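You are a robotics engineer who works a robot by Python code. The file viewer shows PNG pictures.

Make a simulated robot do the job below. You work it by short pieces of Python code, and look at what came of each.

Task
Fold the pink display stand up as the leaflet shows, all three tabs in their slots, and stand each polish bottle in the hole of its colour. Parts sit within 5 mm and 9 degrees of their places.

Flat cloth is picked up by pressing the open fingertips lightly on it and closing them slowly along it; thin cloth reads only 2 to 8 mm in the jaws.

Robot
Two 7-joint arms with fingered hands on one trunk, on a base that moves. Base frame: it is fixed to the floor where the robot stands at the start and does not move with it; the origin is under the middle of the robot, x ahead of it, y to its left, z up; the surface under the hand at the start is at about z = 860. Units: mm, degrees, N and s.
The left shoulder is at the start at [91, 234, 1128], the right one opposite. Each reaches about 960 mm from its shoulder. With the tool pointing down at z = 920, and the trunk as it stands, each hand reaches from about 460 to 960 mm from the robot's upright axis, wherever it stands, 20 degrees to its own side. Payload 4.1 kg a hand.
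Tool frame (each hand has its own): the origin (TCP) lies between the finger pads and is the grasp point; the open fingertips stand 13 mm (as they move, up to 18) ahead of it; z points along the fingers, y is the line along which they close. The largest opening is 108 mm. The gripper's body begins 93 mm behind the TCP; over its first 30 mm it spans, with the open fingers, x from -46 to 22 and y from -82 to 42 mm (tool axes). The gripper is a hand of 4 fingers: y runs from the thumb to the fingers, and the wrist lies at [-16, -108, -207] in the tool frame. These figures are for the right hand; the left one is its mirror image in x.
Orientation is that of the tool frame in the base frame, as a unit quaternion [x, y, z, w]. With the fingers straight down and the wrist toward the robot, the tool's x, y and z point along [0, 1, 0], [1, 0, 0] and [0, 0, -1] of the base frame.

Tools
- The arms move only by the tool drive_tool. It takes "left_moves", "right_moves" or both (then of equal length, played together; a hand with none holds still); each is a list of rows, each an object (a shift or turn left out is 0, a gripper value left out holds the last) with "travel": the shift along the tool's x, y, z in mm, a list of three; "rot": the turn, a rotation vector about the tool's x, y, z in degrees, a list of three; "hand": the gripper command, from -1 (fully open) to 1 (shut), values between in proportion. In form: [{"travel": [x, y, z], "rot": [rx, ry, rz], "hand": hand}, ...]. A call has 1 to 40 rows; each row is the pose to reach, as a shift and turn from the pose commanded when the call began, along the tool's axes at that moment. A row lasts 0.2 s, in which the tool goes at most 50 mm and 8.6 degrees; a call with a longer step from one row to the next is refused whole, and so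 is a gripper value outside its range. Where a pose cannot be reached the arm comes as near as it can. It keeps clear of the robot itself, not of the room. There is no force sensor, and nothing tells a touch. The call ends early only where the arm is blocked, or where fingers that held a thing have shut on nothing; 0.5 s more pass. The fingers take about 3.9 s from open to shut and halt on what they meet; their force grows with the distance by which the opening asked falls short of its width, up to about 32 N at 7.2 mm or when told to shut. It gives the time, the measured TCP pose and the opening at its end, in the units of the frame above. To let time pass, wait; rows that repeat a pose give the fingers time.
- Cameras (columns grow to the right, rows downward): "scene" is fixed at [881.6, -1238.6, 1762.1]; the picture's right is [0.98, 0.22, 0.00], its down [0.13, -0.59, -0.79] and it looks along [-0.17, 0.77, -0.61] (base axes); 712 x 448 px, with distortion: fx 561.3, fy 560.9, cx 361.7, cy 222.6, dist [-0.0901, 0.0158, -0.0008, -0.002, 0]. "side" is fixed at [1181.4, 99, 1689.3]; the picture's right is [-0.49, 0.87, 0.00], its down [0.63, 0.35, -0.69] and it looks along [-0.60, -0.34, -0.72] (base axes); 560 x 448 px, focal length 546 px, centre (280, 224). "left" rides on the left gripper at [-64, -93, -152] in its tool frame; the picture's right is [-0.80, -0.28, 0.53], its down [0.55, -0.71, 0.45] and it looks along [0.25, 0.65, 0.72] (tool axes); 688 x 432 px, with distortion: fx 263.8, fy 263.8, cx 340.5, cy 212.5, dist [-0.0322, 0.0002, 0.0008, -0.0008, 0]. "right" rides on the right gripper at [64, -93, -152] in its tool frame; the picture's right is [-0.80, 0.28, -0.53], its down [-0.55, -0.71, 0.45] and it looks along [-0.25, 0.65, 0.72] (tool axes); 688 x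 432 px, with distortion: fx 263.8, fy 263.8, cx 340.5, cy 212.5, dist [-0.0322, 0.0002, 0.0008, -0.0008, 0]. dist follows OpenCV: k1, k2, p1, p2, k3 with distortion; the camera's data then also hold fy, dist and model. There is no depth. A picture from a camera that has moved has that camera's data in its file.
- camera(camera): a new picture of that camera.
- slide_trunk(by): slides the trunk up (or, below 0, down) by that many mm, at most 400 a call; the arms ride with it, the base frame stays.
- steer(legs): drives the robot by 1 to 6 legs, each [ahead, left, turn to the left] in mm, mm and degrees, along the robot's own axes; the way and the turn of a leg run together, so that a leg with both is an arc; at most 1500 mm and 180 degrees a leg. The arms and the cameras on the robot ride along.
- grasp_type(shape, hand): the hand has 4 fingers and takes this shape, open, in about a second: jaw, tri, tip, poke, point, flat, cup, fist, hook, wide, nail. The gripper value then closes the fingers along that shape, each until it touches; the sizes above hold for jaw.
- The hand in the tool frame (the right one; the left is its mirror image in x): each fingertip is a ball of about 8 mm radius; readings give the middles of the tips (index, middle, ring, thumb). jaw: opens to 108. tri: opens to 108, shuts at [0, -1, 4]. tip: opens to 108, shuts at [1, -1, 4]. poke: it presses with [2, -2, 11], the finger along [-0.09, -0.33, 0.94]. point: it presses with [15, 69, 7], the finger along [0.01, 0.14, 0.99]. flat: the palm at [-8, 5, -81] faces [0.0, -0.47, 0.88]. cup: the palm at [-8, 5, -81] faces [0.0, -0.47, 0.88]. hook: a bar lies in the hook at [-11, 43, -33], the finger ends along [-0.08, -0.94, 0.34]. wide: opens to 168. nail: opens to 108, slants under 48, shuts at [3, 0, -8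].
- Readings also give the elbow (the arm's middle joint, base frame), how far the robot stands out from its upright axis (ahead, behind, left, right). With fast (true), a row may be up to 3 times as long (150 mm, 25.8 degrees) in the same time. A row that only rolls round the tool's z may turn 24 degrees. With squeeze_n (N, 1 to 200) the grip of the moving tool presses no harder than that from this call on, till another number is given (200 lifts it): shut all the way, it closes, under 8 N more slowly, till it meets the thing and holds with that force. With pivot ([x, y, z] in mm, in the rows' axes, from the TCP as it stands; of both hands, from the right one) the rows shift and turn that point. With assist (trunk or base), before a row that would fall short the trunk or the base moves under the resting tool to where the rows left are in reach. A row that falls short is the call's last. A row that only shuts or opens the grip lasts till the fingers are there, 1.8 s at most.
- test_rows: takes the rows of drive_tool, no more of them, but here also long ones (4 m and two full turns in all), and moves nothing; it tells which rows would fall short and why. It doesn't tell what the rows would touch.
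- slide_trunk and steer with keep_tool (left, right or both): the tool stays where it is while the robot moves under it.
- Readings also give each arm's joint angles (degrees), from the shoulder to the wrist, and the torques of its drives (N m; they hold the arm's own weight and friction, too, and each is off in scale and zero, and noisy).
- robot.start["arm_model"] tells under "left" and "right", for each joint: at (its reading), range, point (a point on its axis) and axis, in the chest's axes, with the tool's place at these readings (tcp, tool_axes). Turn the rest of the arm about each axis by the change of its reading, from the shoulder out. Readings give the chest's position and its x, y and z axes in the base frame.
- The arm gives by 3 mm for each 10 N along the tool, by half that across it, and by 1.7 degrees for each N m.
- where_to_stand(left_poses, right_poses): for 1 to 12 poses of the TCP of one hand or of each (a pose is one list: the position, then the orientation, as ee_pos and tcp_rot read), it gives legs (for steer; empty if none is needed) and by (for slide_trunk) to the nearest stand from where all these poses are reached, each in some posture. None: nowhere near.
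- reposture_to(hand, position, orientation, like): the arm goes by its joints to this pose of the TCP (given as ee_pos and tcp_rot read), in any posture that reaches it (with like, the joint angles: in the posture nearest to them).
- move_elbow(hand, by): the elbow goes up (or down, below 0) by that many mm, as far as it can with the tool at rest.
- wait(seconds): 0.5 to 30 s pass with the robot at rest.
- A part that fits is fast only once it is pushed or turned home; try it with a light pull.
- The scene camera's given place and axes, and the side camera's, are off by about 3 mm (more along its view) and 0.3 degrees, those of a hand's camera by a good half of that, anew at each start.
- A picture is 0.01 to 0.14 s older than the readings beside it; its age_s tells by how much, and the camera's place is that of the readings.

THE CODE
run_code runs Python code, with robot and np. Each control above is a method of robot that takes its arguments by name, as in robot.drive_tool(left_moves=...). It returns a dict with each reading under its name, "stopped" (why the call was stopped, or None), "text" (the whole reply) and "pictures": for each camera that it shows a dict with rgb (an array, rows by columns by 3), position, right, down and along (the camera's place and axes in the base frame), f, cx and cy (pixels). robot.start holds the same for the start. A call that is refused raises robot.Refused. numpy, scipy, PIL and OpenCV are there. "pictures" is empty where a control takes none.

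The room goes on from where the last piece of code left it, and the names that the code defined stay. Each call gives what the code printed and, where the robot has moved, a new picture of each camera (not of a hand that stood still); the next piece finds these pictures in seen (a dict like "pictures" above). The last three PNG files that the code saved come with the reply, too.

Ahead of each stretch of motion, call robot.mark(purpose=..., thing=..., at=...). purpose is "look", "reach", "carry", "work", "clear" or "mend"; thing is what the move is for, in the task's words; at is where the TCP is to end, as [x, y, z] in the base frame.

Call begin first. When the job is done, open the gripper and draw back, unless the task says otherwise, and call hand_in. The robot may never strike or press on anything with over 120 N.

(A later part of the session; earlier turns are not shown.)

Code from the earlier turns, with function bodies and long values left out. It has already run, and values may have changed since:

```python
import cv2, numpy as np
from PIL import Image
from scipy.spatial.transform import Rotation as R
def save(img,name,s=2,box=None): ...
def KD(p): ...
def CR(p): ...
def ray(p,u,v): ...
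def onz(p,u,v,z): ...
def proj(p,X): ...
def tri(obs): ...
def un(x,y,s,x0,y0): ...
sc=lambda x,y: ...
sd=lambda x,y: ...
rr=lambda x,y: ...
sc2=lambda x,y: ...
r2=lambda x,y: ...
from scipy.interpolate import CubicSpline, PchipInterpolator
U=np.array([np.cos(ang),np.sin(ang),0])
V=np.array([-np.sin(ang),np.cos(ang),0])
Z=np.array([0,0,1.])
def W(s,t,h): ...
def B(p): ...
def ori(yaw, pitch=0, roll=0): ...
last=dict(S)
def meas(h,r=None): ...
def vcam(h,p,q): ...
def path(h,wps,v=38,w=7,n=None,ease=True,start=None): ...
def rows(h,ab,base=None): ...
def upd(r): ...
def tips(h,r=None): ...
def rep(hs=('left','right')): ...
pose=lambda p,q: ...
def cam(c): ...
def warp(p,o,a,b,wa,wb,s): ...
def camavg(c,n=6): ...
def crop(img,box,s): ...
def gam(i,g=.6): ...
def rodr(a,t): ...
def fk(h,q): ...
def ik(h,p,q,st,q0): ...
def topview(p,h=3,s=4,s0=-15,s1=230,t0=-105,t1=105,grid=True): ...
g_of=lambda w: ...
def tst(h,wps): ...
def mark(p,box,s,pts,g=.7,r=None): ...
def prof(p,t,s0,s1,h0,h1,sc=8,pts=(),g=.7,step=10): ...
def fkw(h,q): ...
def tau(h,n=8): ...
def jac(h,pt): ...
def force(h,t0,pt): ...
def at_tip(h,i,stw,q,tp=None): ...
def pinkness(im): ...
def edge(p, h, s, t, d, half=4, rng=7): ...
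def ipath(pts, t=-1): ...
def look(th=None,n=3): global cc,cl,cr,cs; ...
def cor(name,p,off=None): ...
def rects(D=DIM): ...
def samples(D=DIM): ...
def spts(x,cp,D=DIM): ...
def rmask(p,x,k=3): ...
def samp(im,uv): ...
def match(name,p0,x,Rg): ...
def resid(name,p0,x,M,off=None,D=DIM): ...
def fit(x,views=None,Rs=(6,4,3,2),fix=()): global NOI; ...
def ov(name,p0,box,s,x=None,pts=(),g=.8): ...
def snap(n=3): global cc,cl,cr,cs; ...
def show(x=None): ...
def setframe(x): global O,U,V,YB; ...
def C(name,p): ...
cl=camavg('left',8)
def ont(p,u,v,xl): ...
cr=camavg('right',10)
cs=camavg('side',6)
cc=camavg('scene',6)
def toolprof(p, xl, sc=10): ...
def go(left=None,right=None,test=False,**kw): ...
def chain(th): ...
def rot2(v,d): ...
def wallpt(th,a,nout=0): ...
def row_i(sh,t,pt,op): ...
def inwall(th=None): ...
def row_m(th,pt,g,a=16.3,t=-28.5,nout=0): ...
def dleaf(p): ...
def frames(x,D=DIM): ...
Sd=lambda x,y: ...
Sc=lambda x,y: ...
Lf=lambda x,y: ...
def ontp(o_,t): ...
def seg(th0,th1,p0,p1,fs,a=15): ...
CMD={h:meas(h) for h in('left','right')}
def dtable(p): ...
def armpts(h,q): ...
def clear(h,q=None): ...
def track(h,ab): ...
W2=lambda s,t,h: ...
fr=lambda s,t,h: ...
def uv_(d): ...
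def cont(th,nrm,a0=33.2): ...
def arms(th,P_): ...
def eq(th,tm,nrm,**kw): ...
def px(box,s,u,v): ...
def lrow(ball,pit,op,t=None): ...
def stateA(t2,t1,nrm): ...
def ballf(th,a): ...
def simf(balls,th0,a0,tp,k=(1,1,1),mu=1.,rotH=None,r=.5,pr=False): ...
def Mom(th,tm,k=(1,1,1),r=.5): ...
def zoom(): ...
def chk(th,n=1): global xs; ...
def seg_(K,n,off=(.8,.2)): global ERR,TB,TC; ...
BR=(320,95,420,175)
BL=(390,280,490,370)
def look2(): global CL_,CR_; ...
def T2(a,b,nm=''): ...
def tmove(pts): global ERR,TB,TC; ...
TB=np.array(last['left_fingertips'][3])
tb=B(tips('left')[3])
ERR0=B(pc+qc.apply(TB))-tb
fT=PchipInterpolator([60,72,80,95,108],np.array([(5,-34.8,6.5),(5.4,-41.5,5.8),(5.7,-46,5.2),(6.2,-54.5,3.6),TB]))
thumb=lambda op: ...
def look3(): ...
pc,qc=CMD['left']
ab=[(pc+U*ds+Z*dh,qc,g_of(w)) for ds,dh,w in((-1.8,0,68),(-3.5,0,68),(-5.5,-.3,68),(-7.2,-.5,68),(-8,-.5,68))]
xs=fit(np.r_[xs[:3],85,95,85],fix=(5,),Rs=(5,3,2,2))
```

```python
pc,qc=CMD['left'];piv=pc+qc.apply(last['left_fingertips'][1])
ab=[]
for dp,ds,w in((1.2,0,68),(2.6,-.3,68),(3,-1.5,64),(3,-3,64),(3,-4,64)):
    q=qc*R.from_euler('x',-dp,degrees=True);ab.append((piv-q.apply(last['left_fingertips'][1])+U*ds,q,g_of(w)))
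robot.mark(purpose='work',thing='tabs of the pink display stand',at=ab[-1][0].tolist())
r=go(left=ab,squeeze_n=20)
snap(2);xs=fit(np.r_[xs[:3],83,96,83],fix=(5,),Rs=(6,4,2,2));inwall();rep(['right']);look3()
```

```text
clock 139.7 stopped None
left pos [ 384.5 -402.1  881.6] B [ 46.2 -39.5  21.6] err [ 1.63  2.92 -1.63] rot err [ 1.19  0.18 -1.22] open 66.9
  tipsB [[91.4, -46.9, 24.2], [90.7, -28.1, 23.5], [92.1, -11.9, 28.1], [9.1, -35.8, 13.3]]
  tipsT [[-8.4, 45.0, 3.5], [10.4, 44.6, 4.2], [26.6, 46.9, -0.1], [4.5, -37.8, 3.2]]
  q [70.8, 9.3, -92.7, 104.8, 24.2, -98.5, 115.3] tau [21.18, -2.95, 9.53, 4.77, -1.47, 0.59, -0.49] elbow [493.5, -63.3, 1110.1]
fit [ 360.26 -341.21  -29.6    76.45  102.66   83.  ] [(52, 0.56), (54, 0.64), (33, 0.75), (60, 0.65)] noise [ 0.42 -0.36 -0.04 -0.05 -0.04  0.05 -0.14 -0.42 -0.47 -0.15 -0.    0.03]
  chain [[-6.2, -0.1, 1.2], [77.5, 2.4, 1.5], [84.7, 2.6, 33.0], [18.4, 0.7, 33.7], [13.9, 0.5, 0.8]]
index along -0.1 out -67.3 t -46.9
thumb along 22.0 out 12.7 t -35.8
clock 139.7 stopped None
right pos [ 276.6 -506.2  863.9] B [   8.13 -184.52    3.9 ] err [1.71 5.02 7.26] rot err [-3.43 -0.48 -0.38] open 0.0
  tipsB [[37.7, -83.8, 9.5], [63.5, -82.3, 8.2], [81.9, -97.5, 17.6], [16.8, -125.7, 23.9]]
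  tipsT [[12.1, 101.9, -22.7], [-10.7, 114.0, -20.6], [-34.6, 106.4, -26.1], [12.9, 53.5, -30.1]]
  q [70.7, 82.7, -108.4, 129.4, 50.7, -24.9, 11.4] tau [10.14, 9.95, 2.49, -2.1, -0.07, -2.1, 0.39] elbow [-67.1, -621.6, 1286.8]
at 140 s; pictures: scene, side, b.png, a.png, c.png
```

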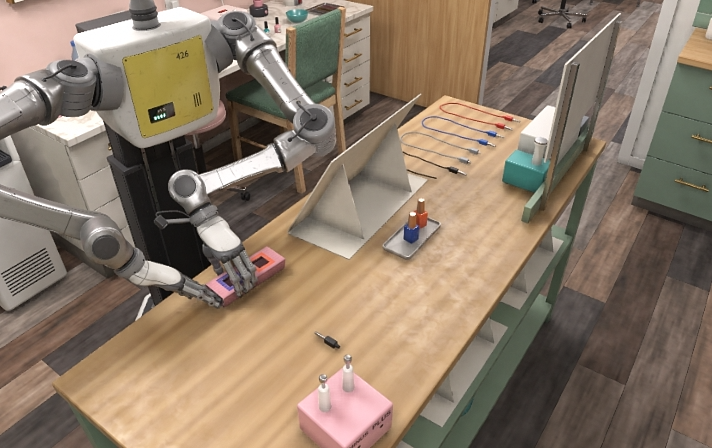

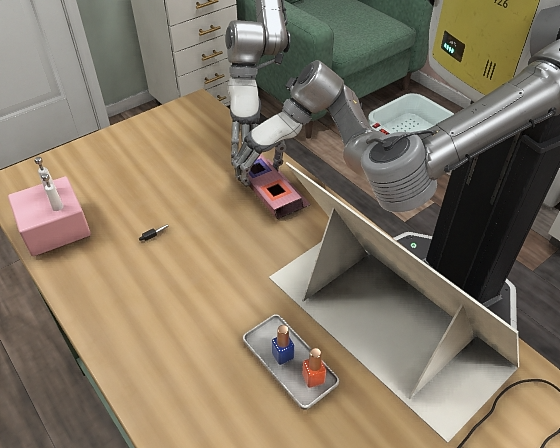

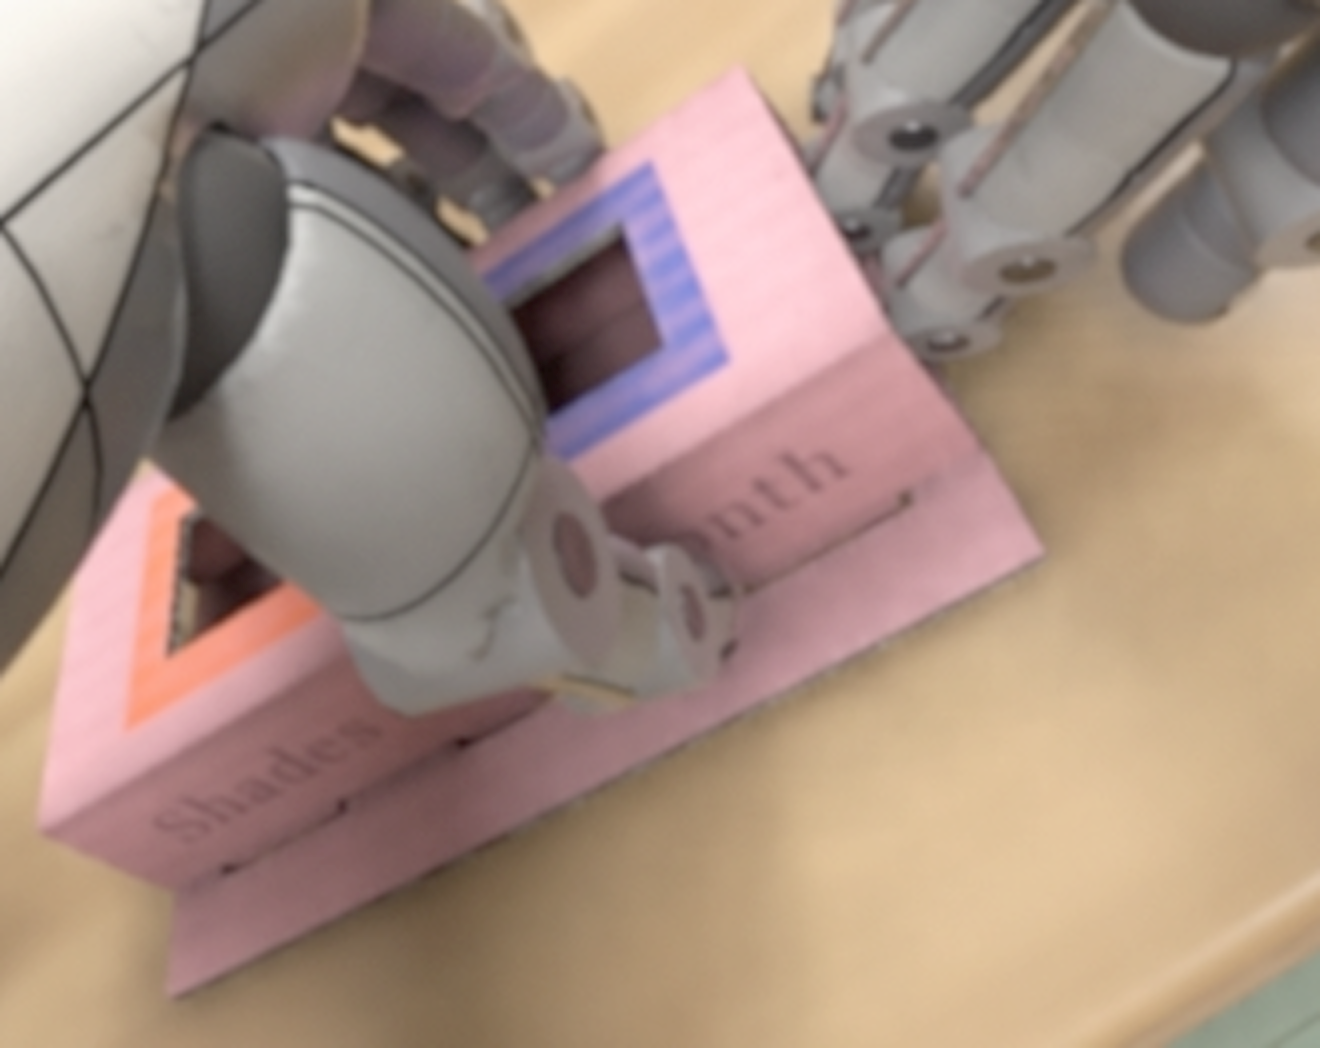

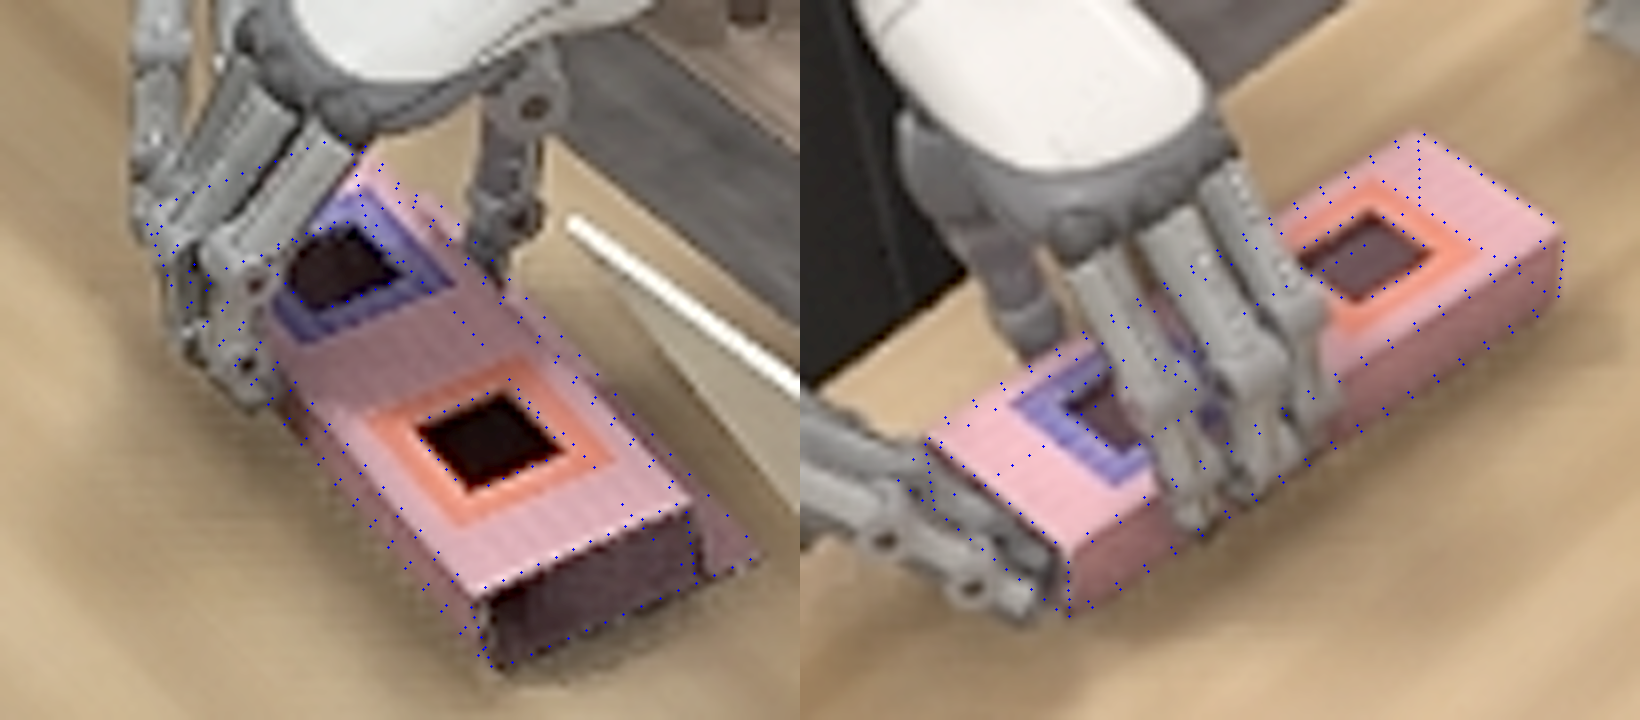

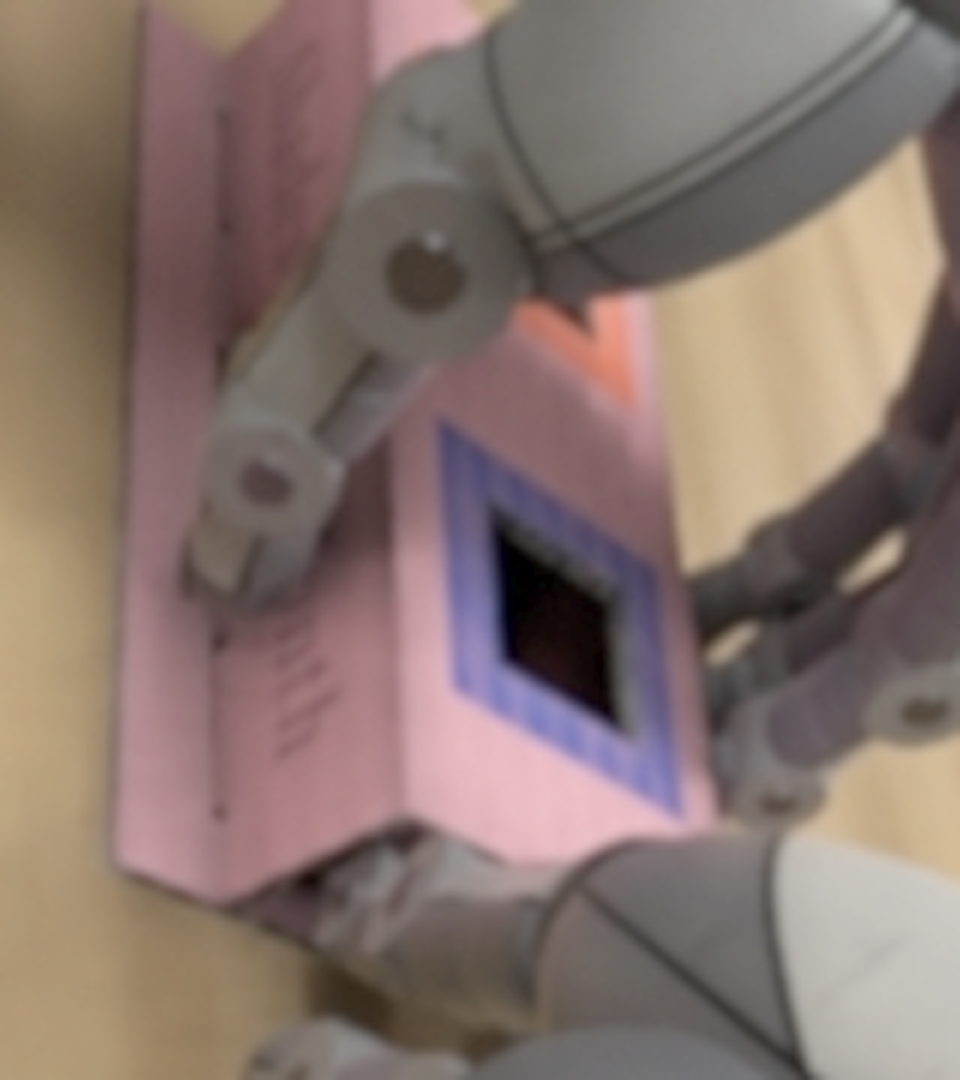

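```python
snap(4);xs=fit(xs,fix=(5,),Rs=(3,2,2));setframe(xs)
def sq(): return [W(s,t,h) for t in(-90,90) for s,h in((0,2.5),(16.2,2.5),(16.2,34.5),(84.7,34.5),(84.7,0))]
def look4():
    look2()
    Image.fromarray(np.hstack([ov('side',cs,(262,180,318,226),15,None,pts=sq(),g=.6),ov('scene',cc,(195,270,241,316),15,None,pts=sq(),g=.7)])).save('a.png')
    Image.fromarray(ov('right',cr,BR,10,None,pts=sq(),g=.7)).save('c.png')
    Image.fromarray(ov('left',cl,BL,10,None,pts=sq(),g=1)).save('b.png')
BL=(370,230,470,320);BR=(310,95,430,175);look4()
```

```text
fit [ 360.21 -341.21  -29.62   76.43  102.7    83.  ] [(52, 0.51), (53, 0.64), (33, 0.72), (59, 0.57)] noise [ 0.44 -0.35 -0.04 -0.04 -0.05  0.06 -0.11 -0.44 -0.44 -0.16 -0.    0.02]
  chain [[-6.2, -0.1, 1.2], [77.5, 2.4, 1.5], [84.7, 2.6, 33.0], [18.4, 0.6, 33.7], [13.9, 0.5, 0.8]]
at 140 s; pictures: a.png, c.png, b.png
```

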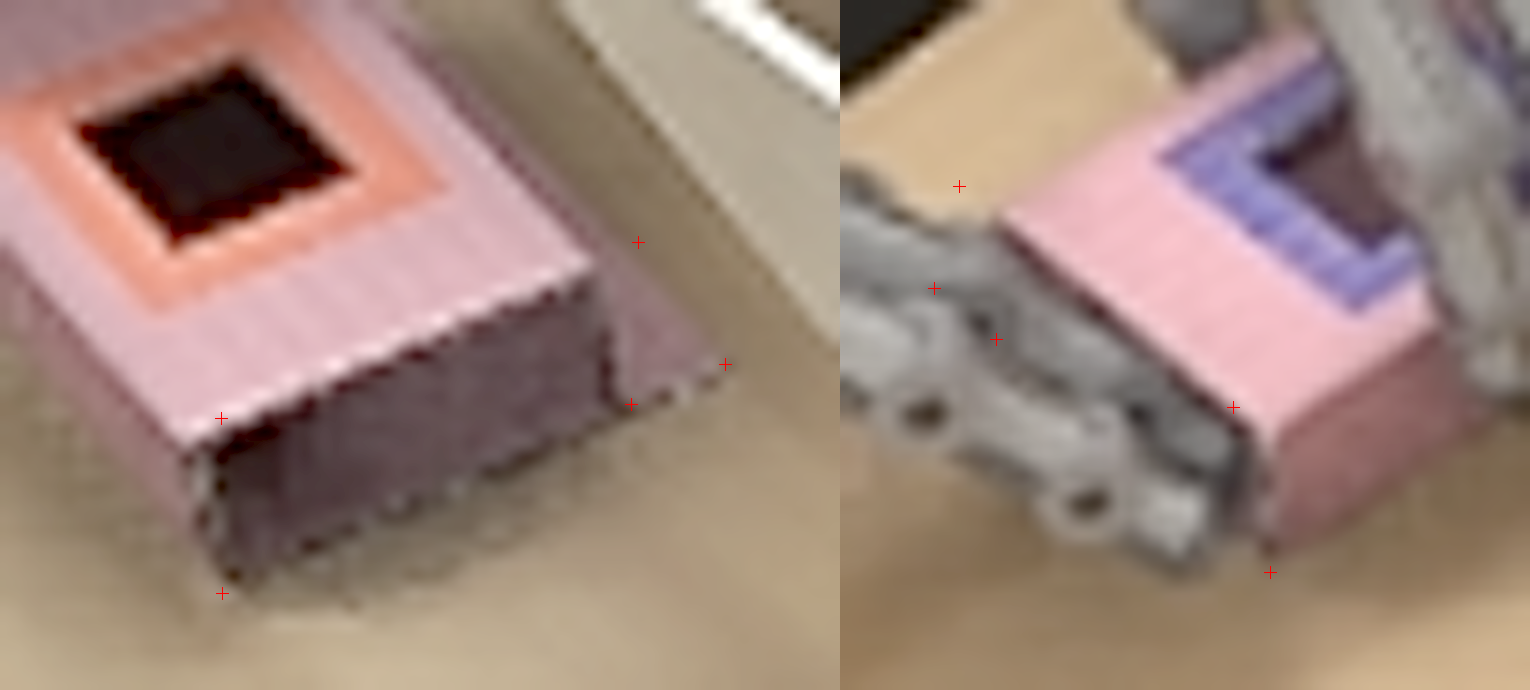

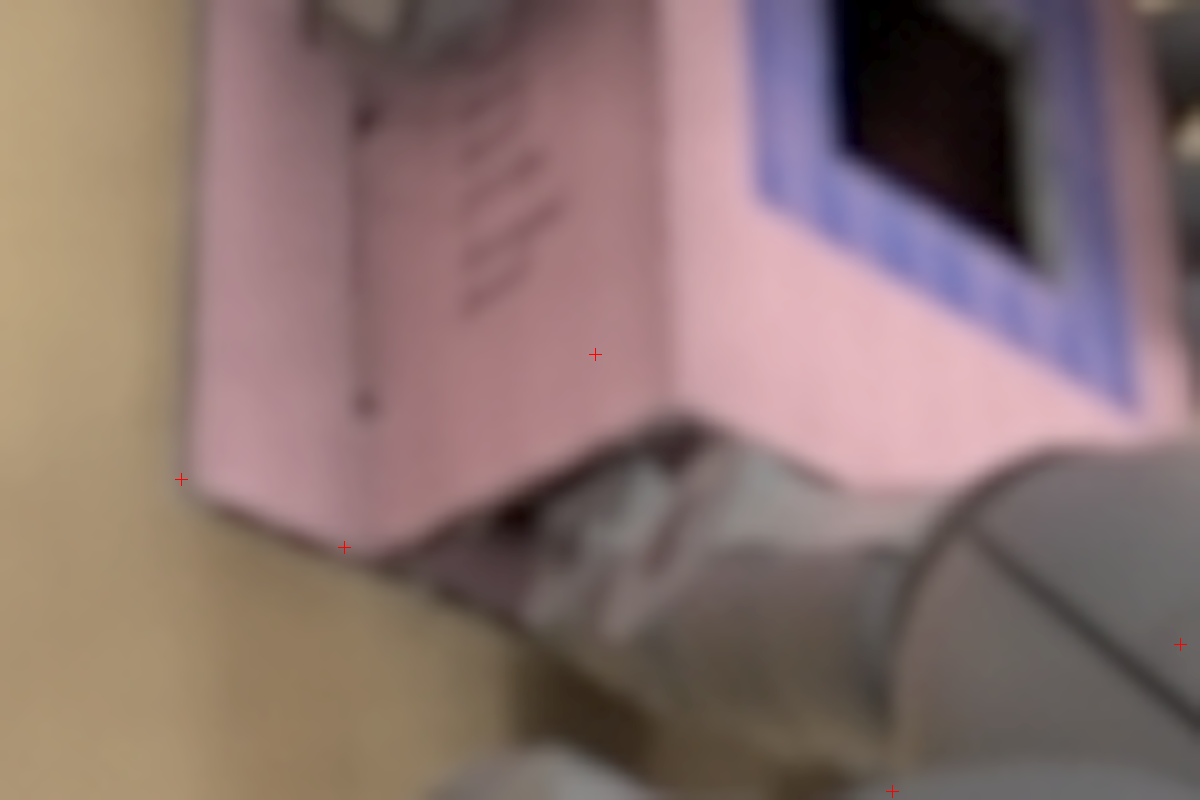

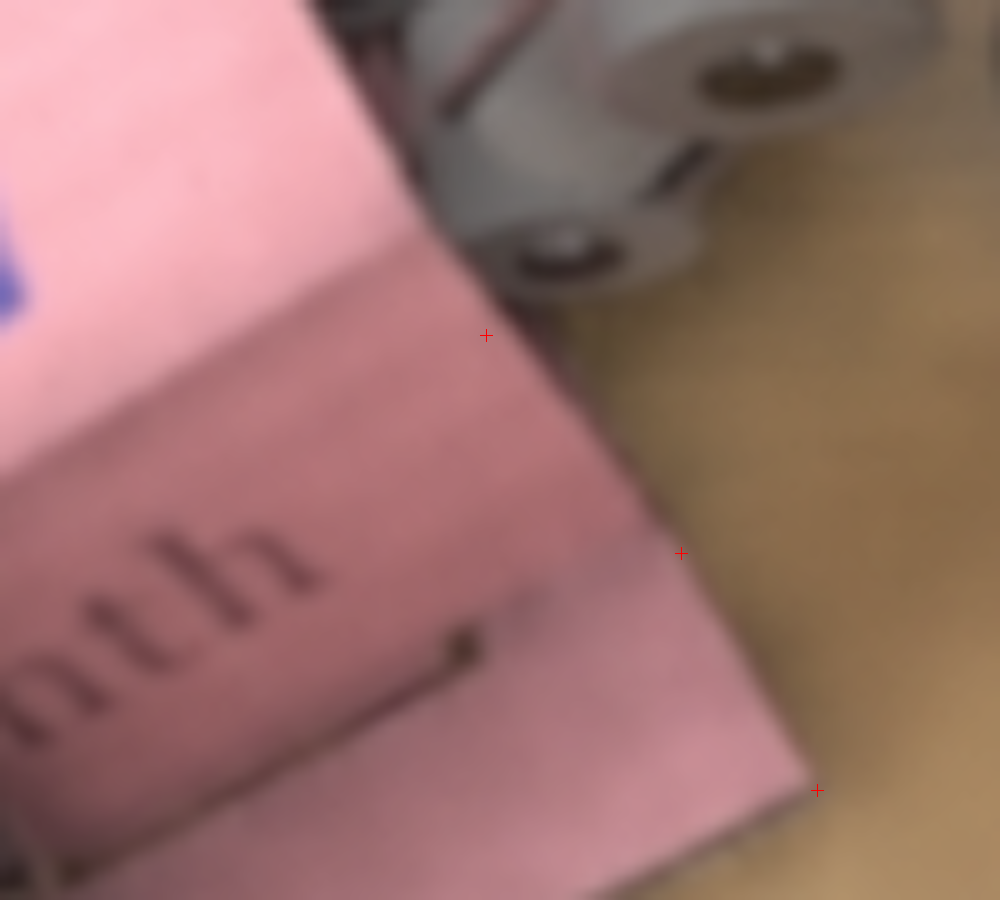

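```python
pc,qc=CMD['left']
robot.mark(purpose='work',thing='back wall of the pink display stand',at=pc.tolist())
r=go(left=[(pc,qc,g_of(59))],squeeze_n=30)
snap(2);xs=fit(np.r_[xs[:3],83,96,83],fix=(5,),Rs=(6,4,2,2));inwall();rep(['right']);look3()
```

```text
clock 140.4 stopped None
left pos [ 384.2 -401.9  881.7] B [ 50.85 -40.91  21.7 ] err [ 1.36  2.9  -1.53] rot err [ 1.35  0.14 -1.32] open 63.2
  tipsB [[95.9, -49.6, 24.2], [95.7, -30.8, 23.5], [97.5, -14.6, 28.0], [13.8, -36.2, 13.5]]
  tipsT [[-8.4, 45.0, 3.5], [10.4, 44.6, 4.2], [26.6, 46.9, -0.1], [4.5, -37.8, 3.2]]
  q [70.8, 9.3, -92.7, 104.8, 24.3, -98.5, 115.3] tau [21.89, -3.0, 9.55, 5.71, -1.36, 0.86, -0.52] elbow [493.5, -63.3, 1110.1]
fit [ 360.23 -341.3   -29.66   77.    102.5    83.  ] [(54, 0.53), (56, 0.65), (33, 0.55), (60, 0.75)] noise [-0.03 -0.53 -0.28 -0.04  0.04  0.03 -0.11 -0.43 -0.36 -0.14 -0.    0.01]
  chain [[0.1, -0.1, 1.2], [83.7, -0.1, 1.5], [90.7, -0.1, 33.0], [24.4, -0.1, 33.3], [20.0, -0.1, 0.4]]
index along -0.6 out -72.0 t -49.6
thumb along 20.7 out 7.9 t -36.2
clock 140.4 stopped None
right pos [ 276.3 -506.1  863.8] B [   8.54 -184.82    3.8 ] err [1.55 4.91 7.16] rot err [-3.55 -0.7  -0.6 ] open 0.0
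  tipsB [[40.5, -84.9, 9.5], [65.8, -83.6, 9.3], [84.4, -99.7, 17.8], [18.6, -126.2, 23.8]]
  tipsT [[12.1, 101.9, -22.7], [-10.1, 113.9, -21.6], [-34.6, 106.4, -26.1], [12.9, 53.5, -30.1]]
  q [70.7, 82.7, -108.4, 129.4, 50.7, -24.9, 11.3] tau [10.16, 9.79, 2.82, -1.91, -0.07, -1.9, 0.33] elbow [-67.1, -621.6, 1286.8]
at 140 s; pictures: scene, left, side, b.png, a.png, c.png
```

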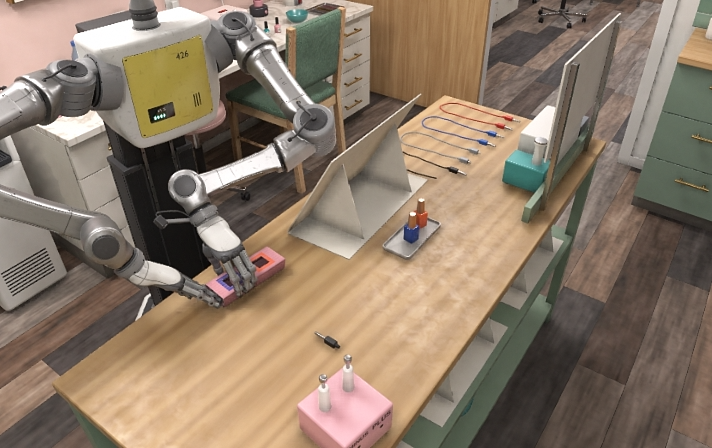

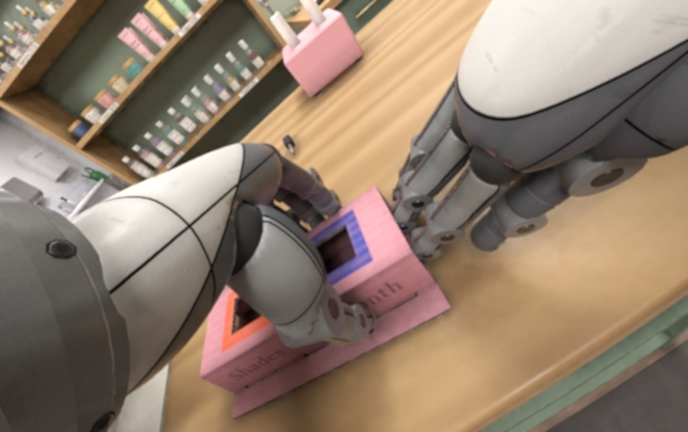

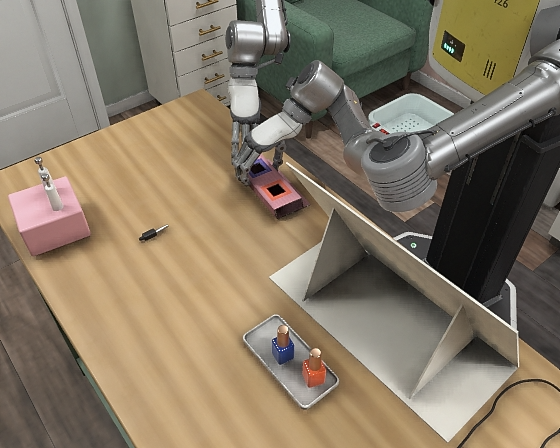

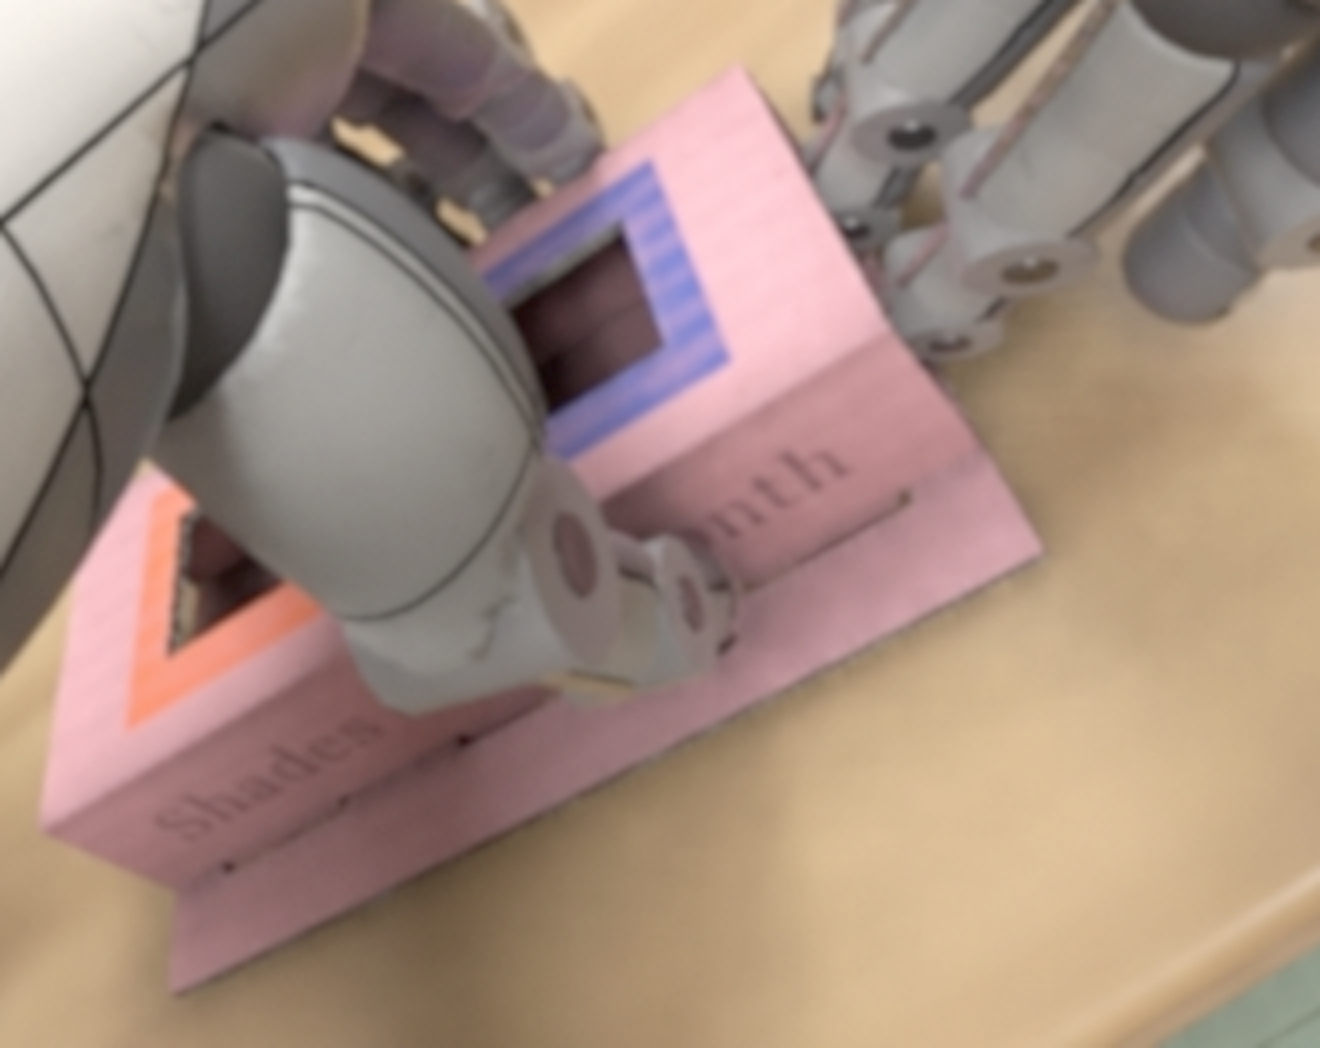

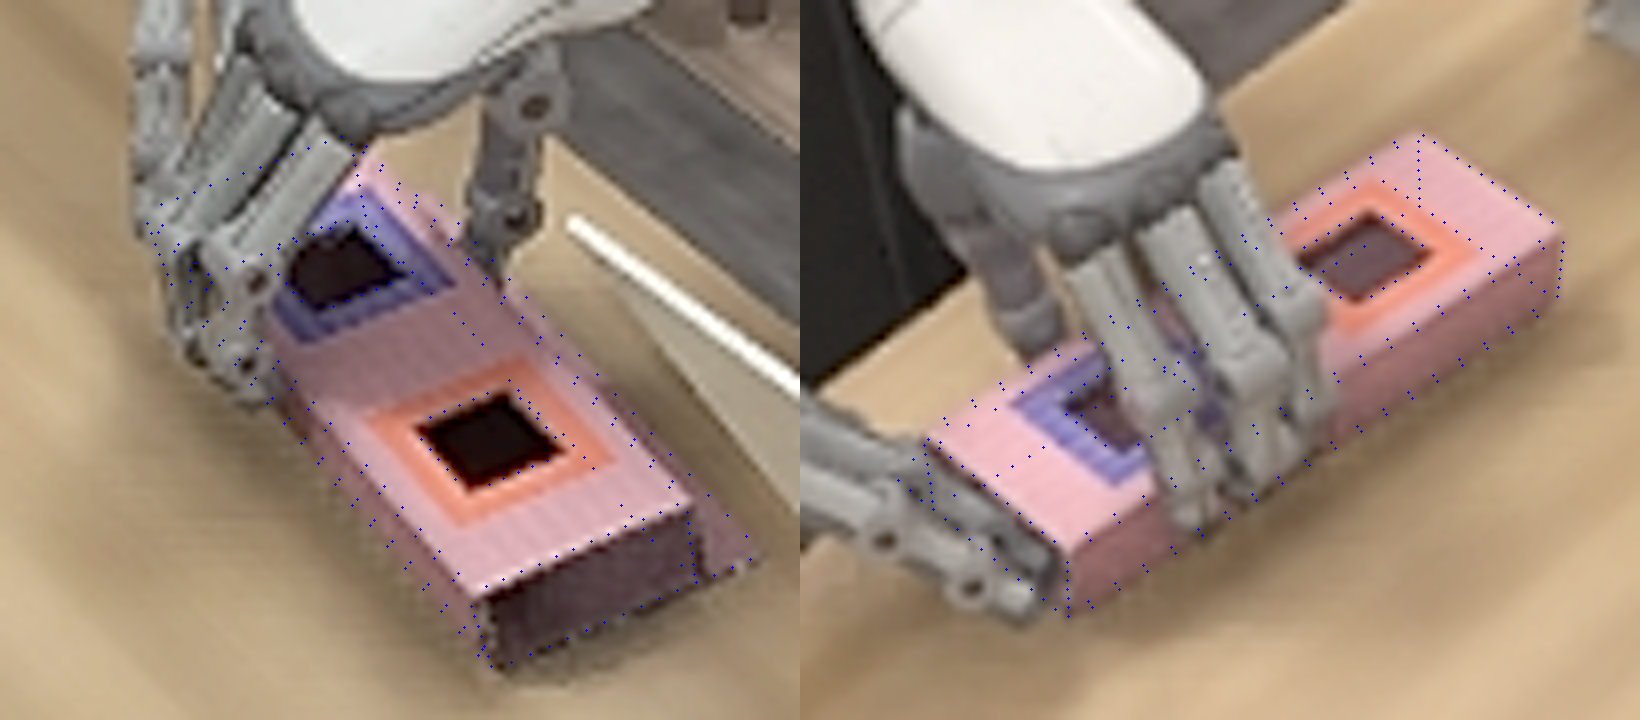

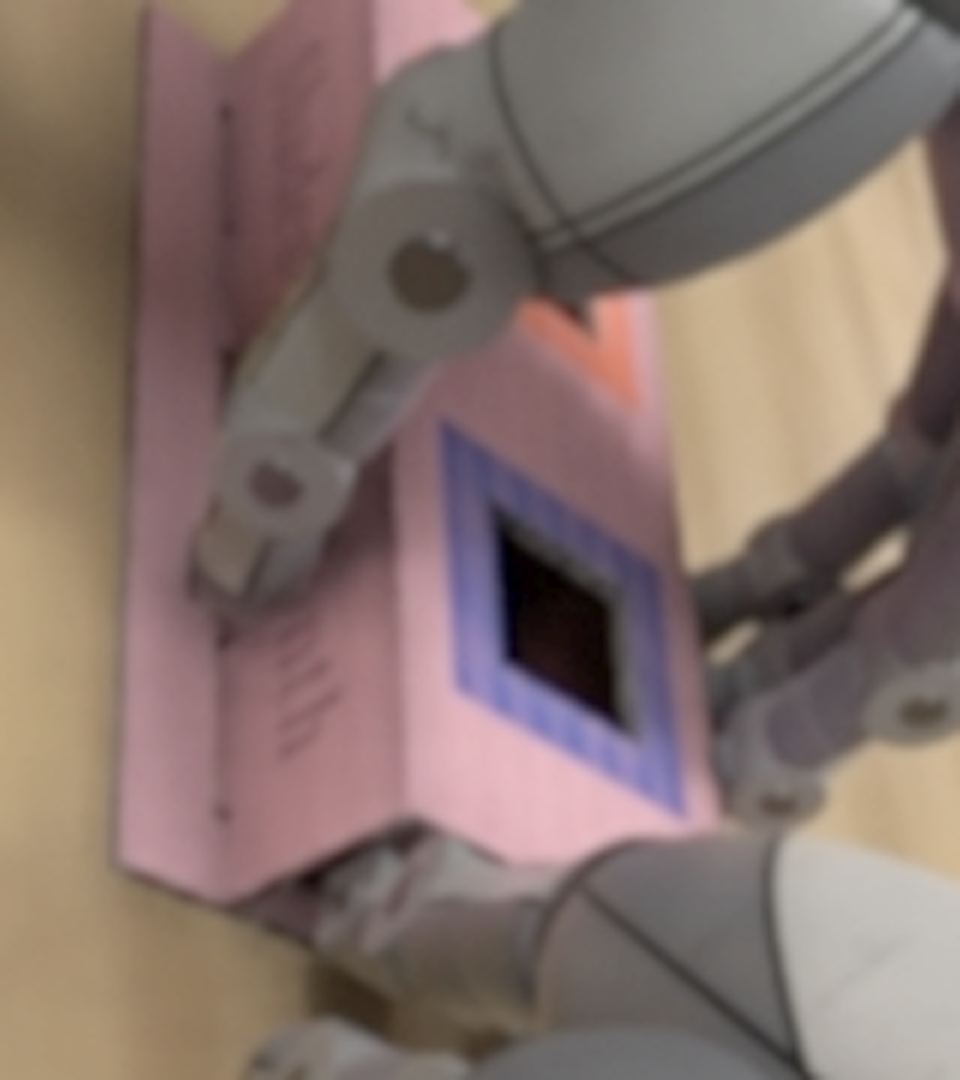

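```python
pc,qc=CMD['right'];bk=-(U*np.cos(np.radians(72))+V*np.sin(np.radians(72)))
rr_=[(pc+bk*b+Z*u,qc,-1) for b,u in((-1.5,5.5),(-1,11),(7,15),(22,21),(40,33),(50,42))]
robot.mark(purpose='clear',thing='pink display stand',at=rr_[-1][0].tolist())
r=go(right=rr_)
snap(2);xs=fit(np.r_[xs[:3],82,97,83],fix=(5,),Rs=(8,6,4,2,2));inwall();rep(['left']);look3()
```

```text
clock 142.1 stopped None
right pos [ 236.3 -542.4  899.8] B [  -8.3  -236.14   39.8 ] err [0.17 1.14 1.16] rot err [-0.21 -0.05 -0.08] open 0.0
  tipsB [[25.9, -137.0, 40.2], [52.8, -135.9, 37.9], [69.4, -151.9, 47.2], [3.4, -176.9, 56.7]]
  tipsT [[11.6, 101.6, -23.1], [-11.8, 114.9, -20.9], [-34.6, 106.4, -26.1], [12.9, 53.5, -30.1]]
  q [81.1, 90.4, -114.8, 132.4, 65.9, -27.2, -1.8] tau [13.5, 7.56, 7.03, 1.63, -0.66, 0.64, 0.19] elbow [-98.9, -608.6, 1328.4]
fit [ 356.84 -339.28  -31.79   75.63  102.69   83.  ] [(65, 0.53), (56, 1.03), (44, 0.82), (69, 0.68)] noise [ 0.11  0.26  0.1   0.09 -0.02 -0.01 -0.34  0.28  0.11  0.09  0.13  0.02]
  chain [[-3.9, 0.0, 1.2], [79.7, -3.2, 1.5], [87.4, -3.5, 32.8], [21.2, -0.9, 34.5], [16.2, -0.8, 1.7]]
index along -1.3 out -66.6 t -54.5
thumb along 23.0 out 10.5 t -38.7
clock 142.1 stopped None
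left pos [ 381.4 -403.5  882.5] B [ 49.2  -43.68  22.5 ] err [-0.29  0.13 -0.73] rot err [ 0.02 -0.15 -0.32] open 63.2
  tipsB [[91.2, -54.5, 25.4], [92.3, -35.4, 26.8], [94.4, -17.6, 28.9], [11.3, -38.7, 13.0]]
  tipsT [[-9.8, 42.2, 3.8], [9.3, 43.0, 2.4], [27.2, 45.0, 0.5], [4.1, -39.0, 3.4]]
  q [71.0, 9.3, -93.4, 105.5, 23.1, -98.7, 115.5] tau [21.28, 2.12, 9.19, 1.84, -1.25, -0.56, -0.29] elbow [496.6, -61.5, 1110.3]
at 142 s; pictures: scene, right, left, side, b.png, a.png, c.png
```

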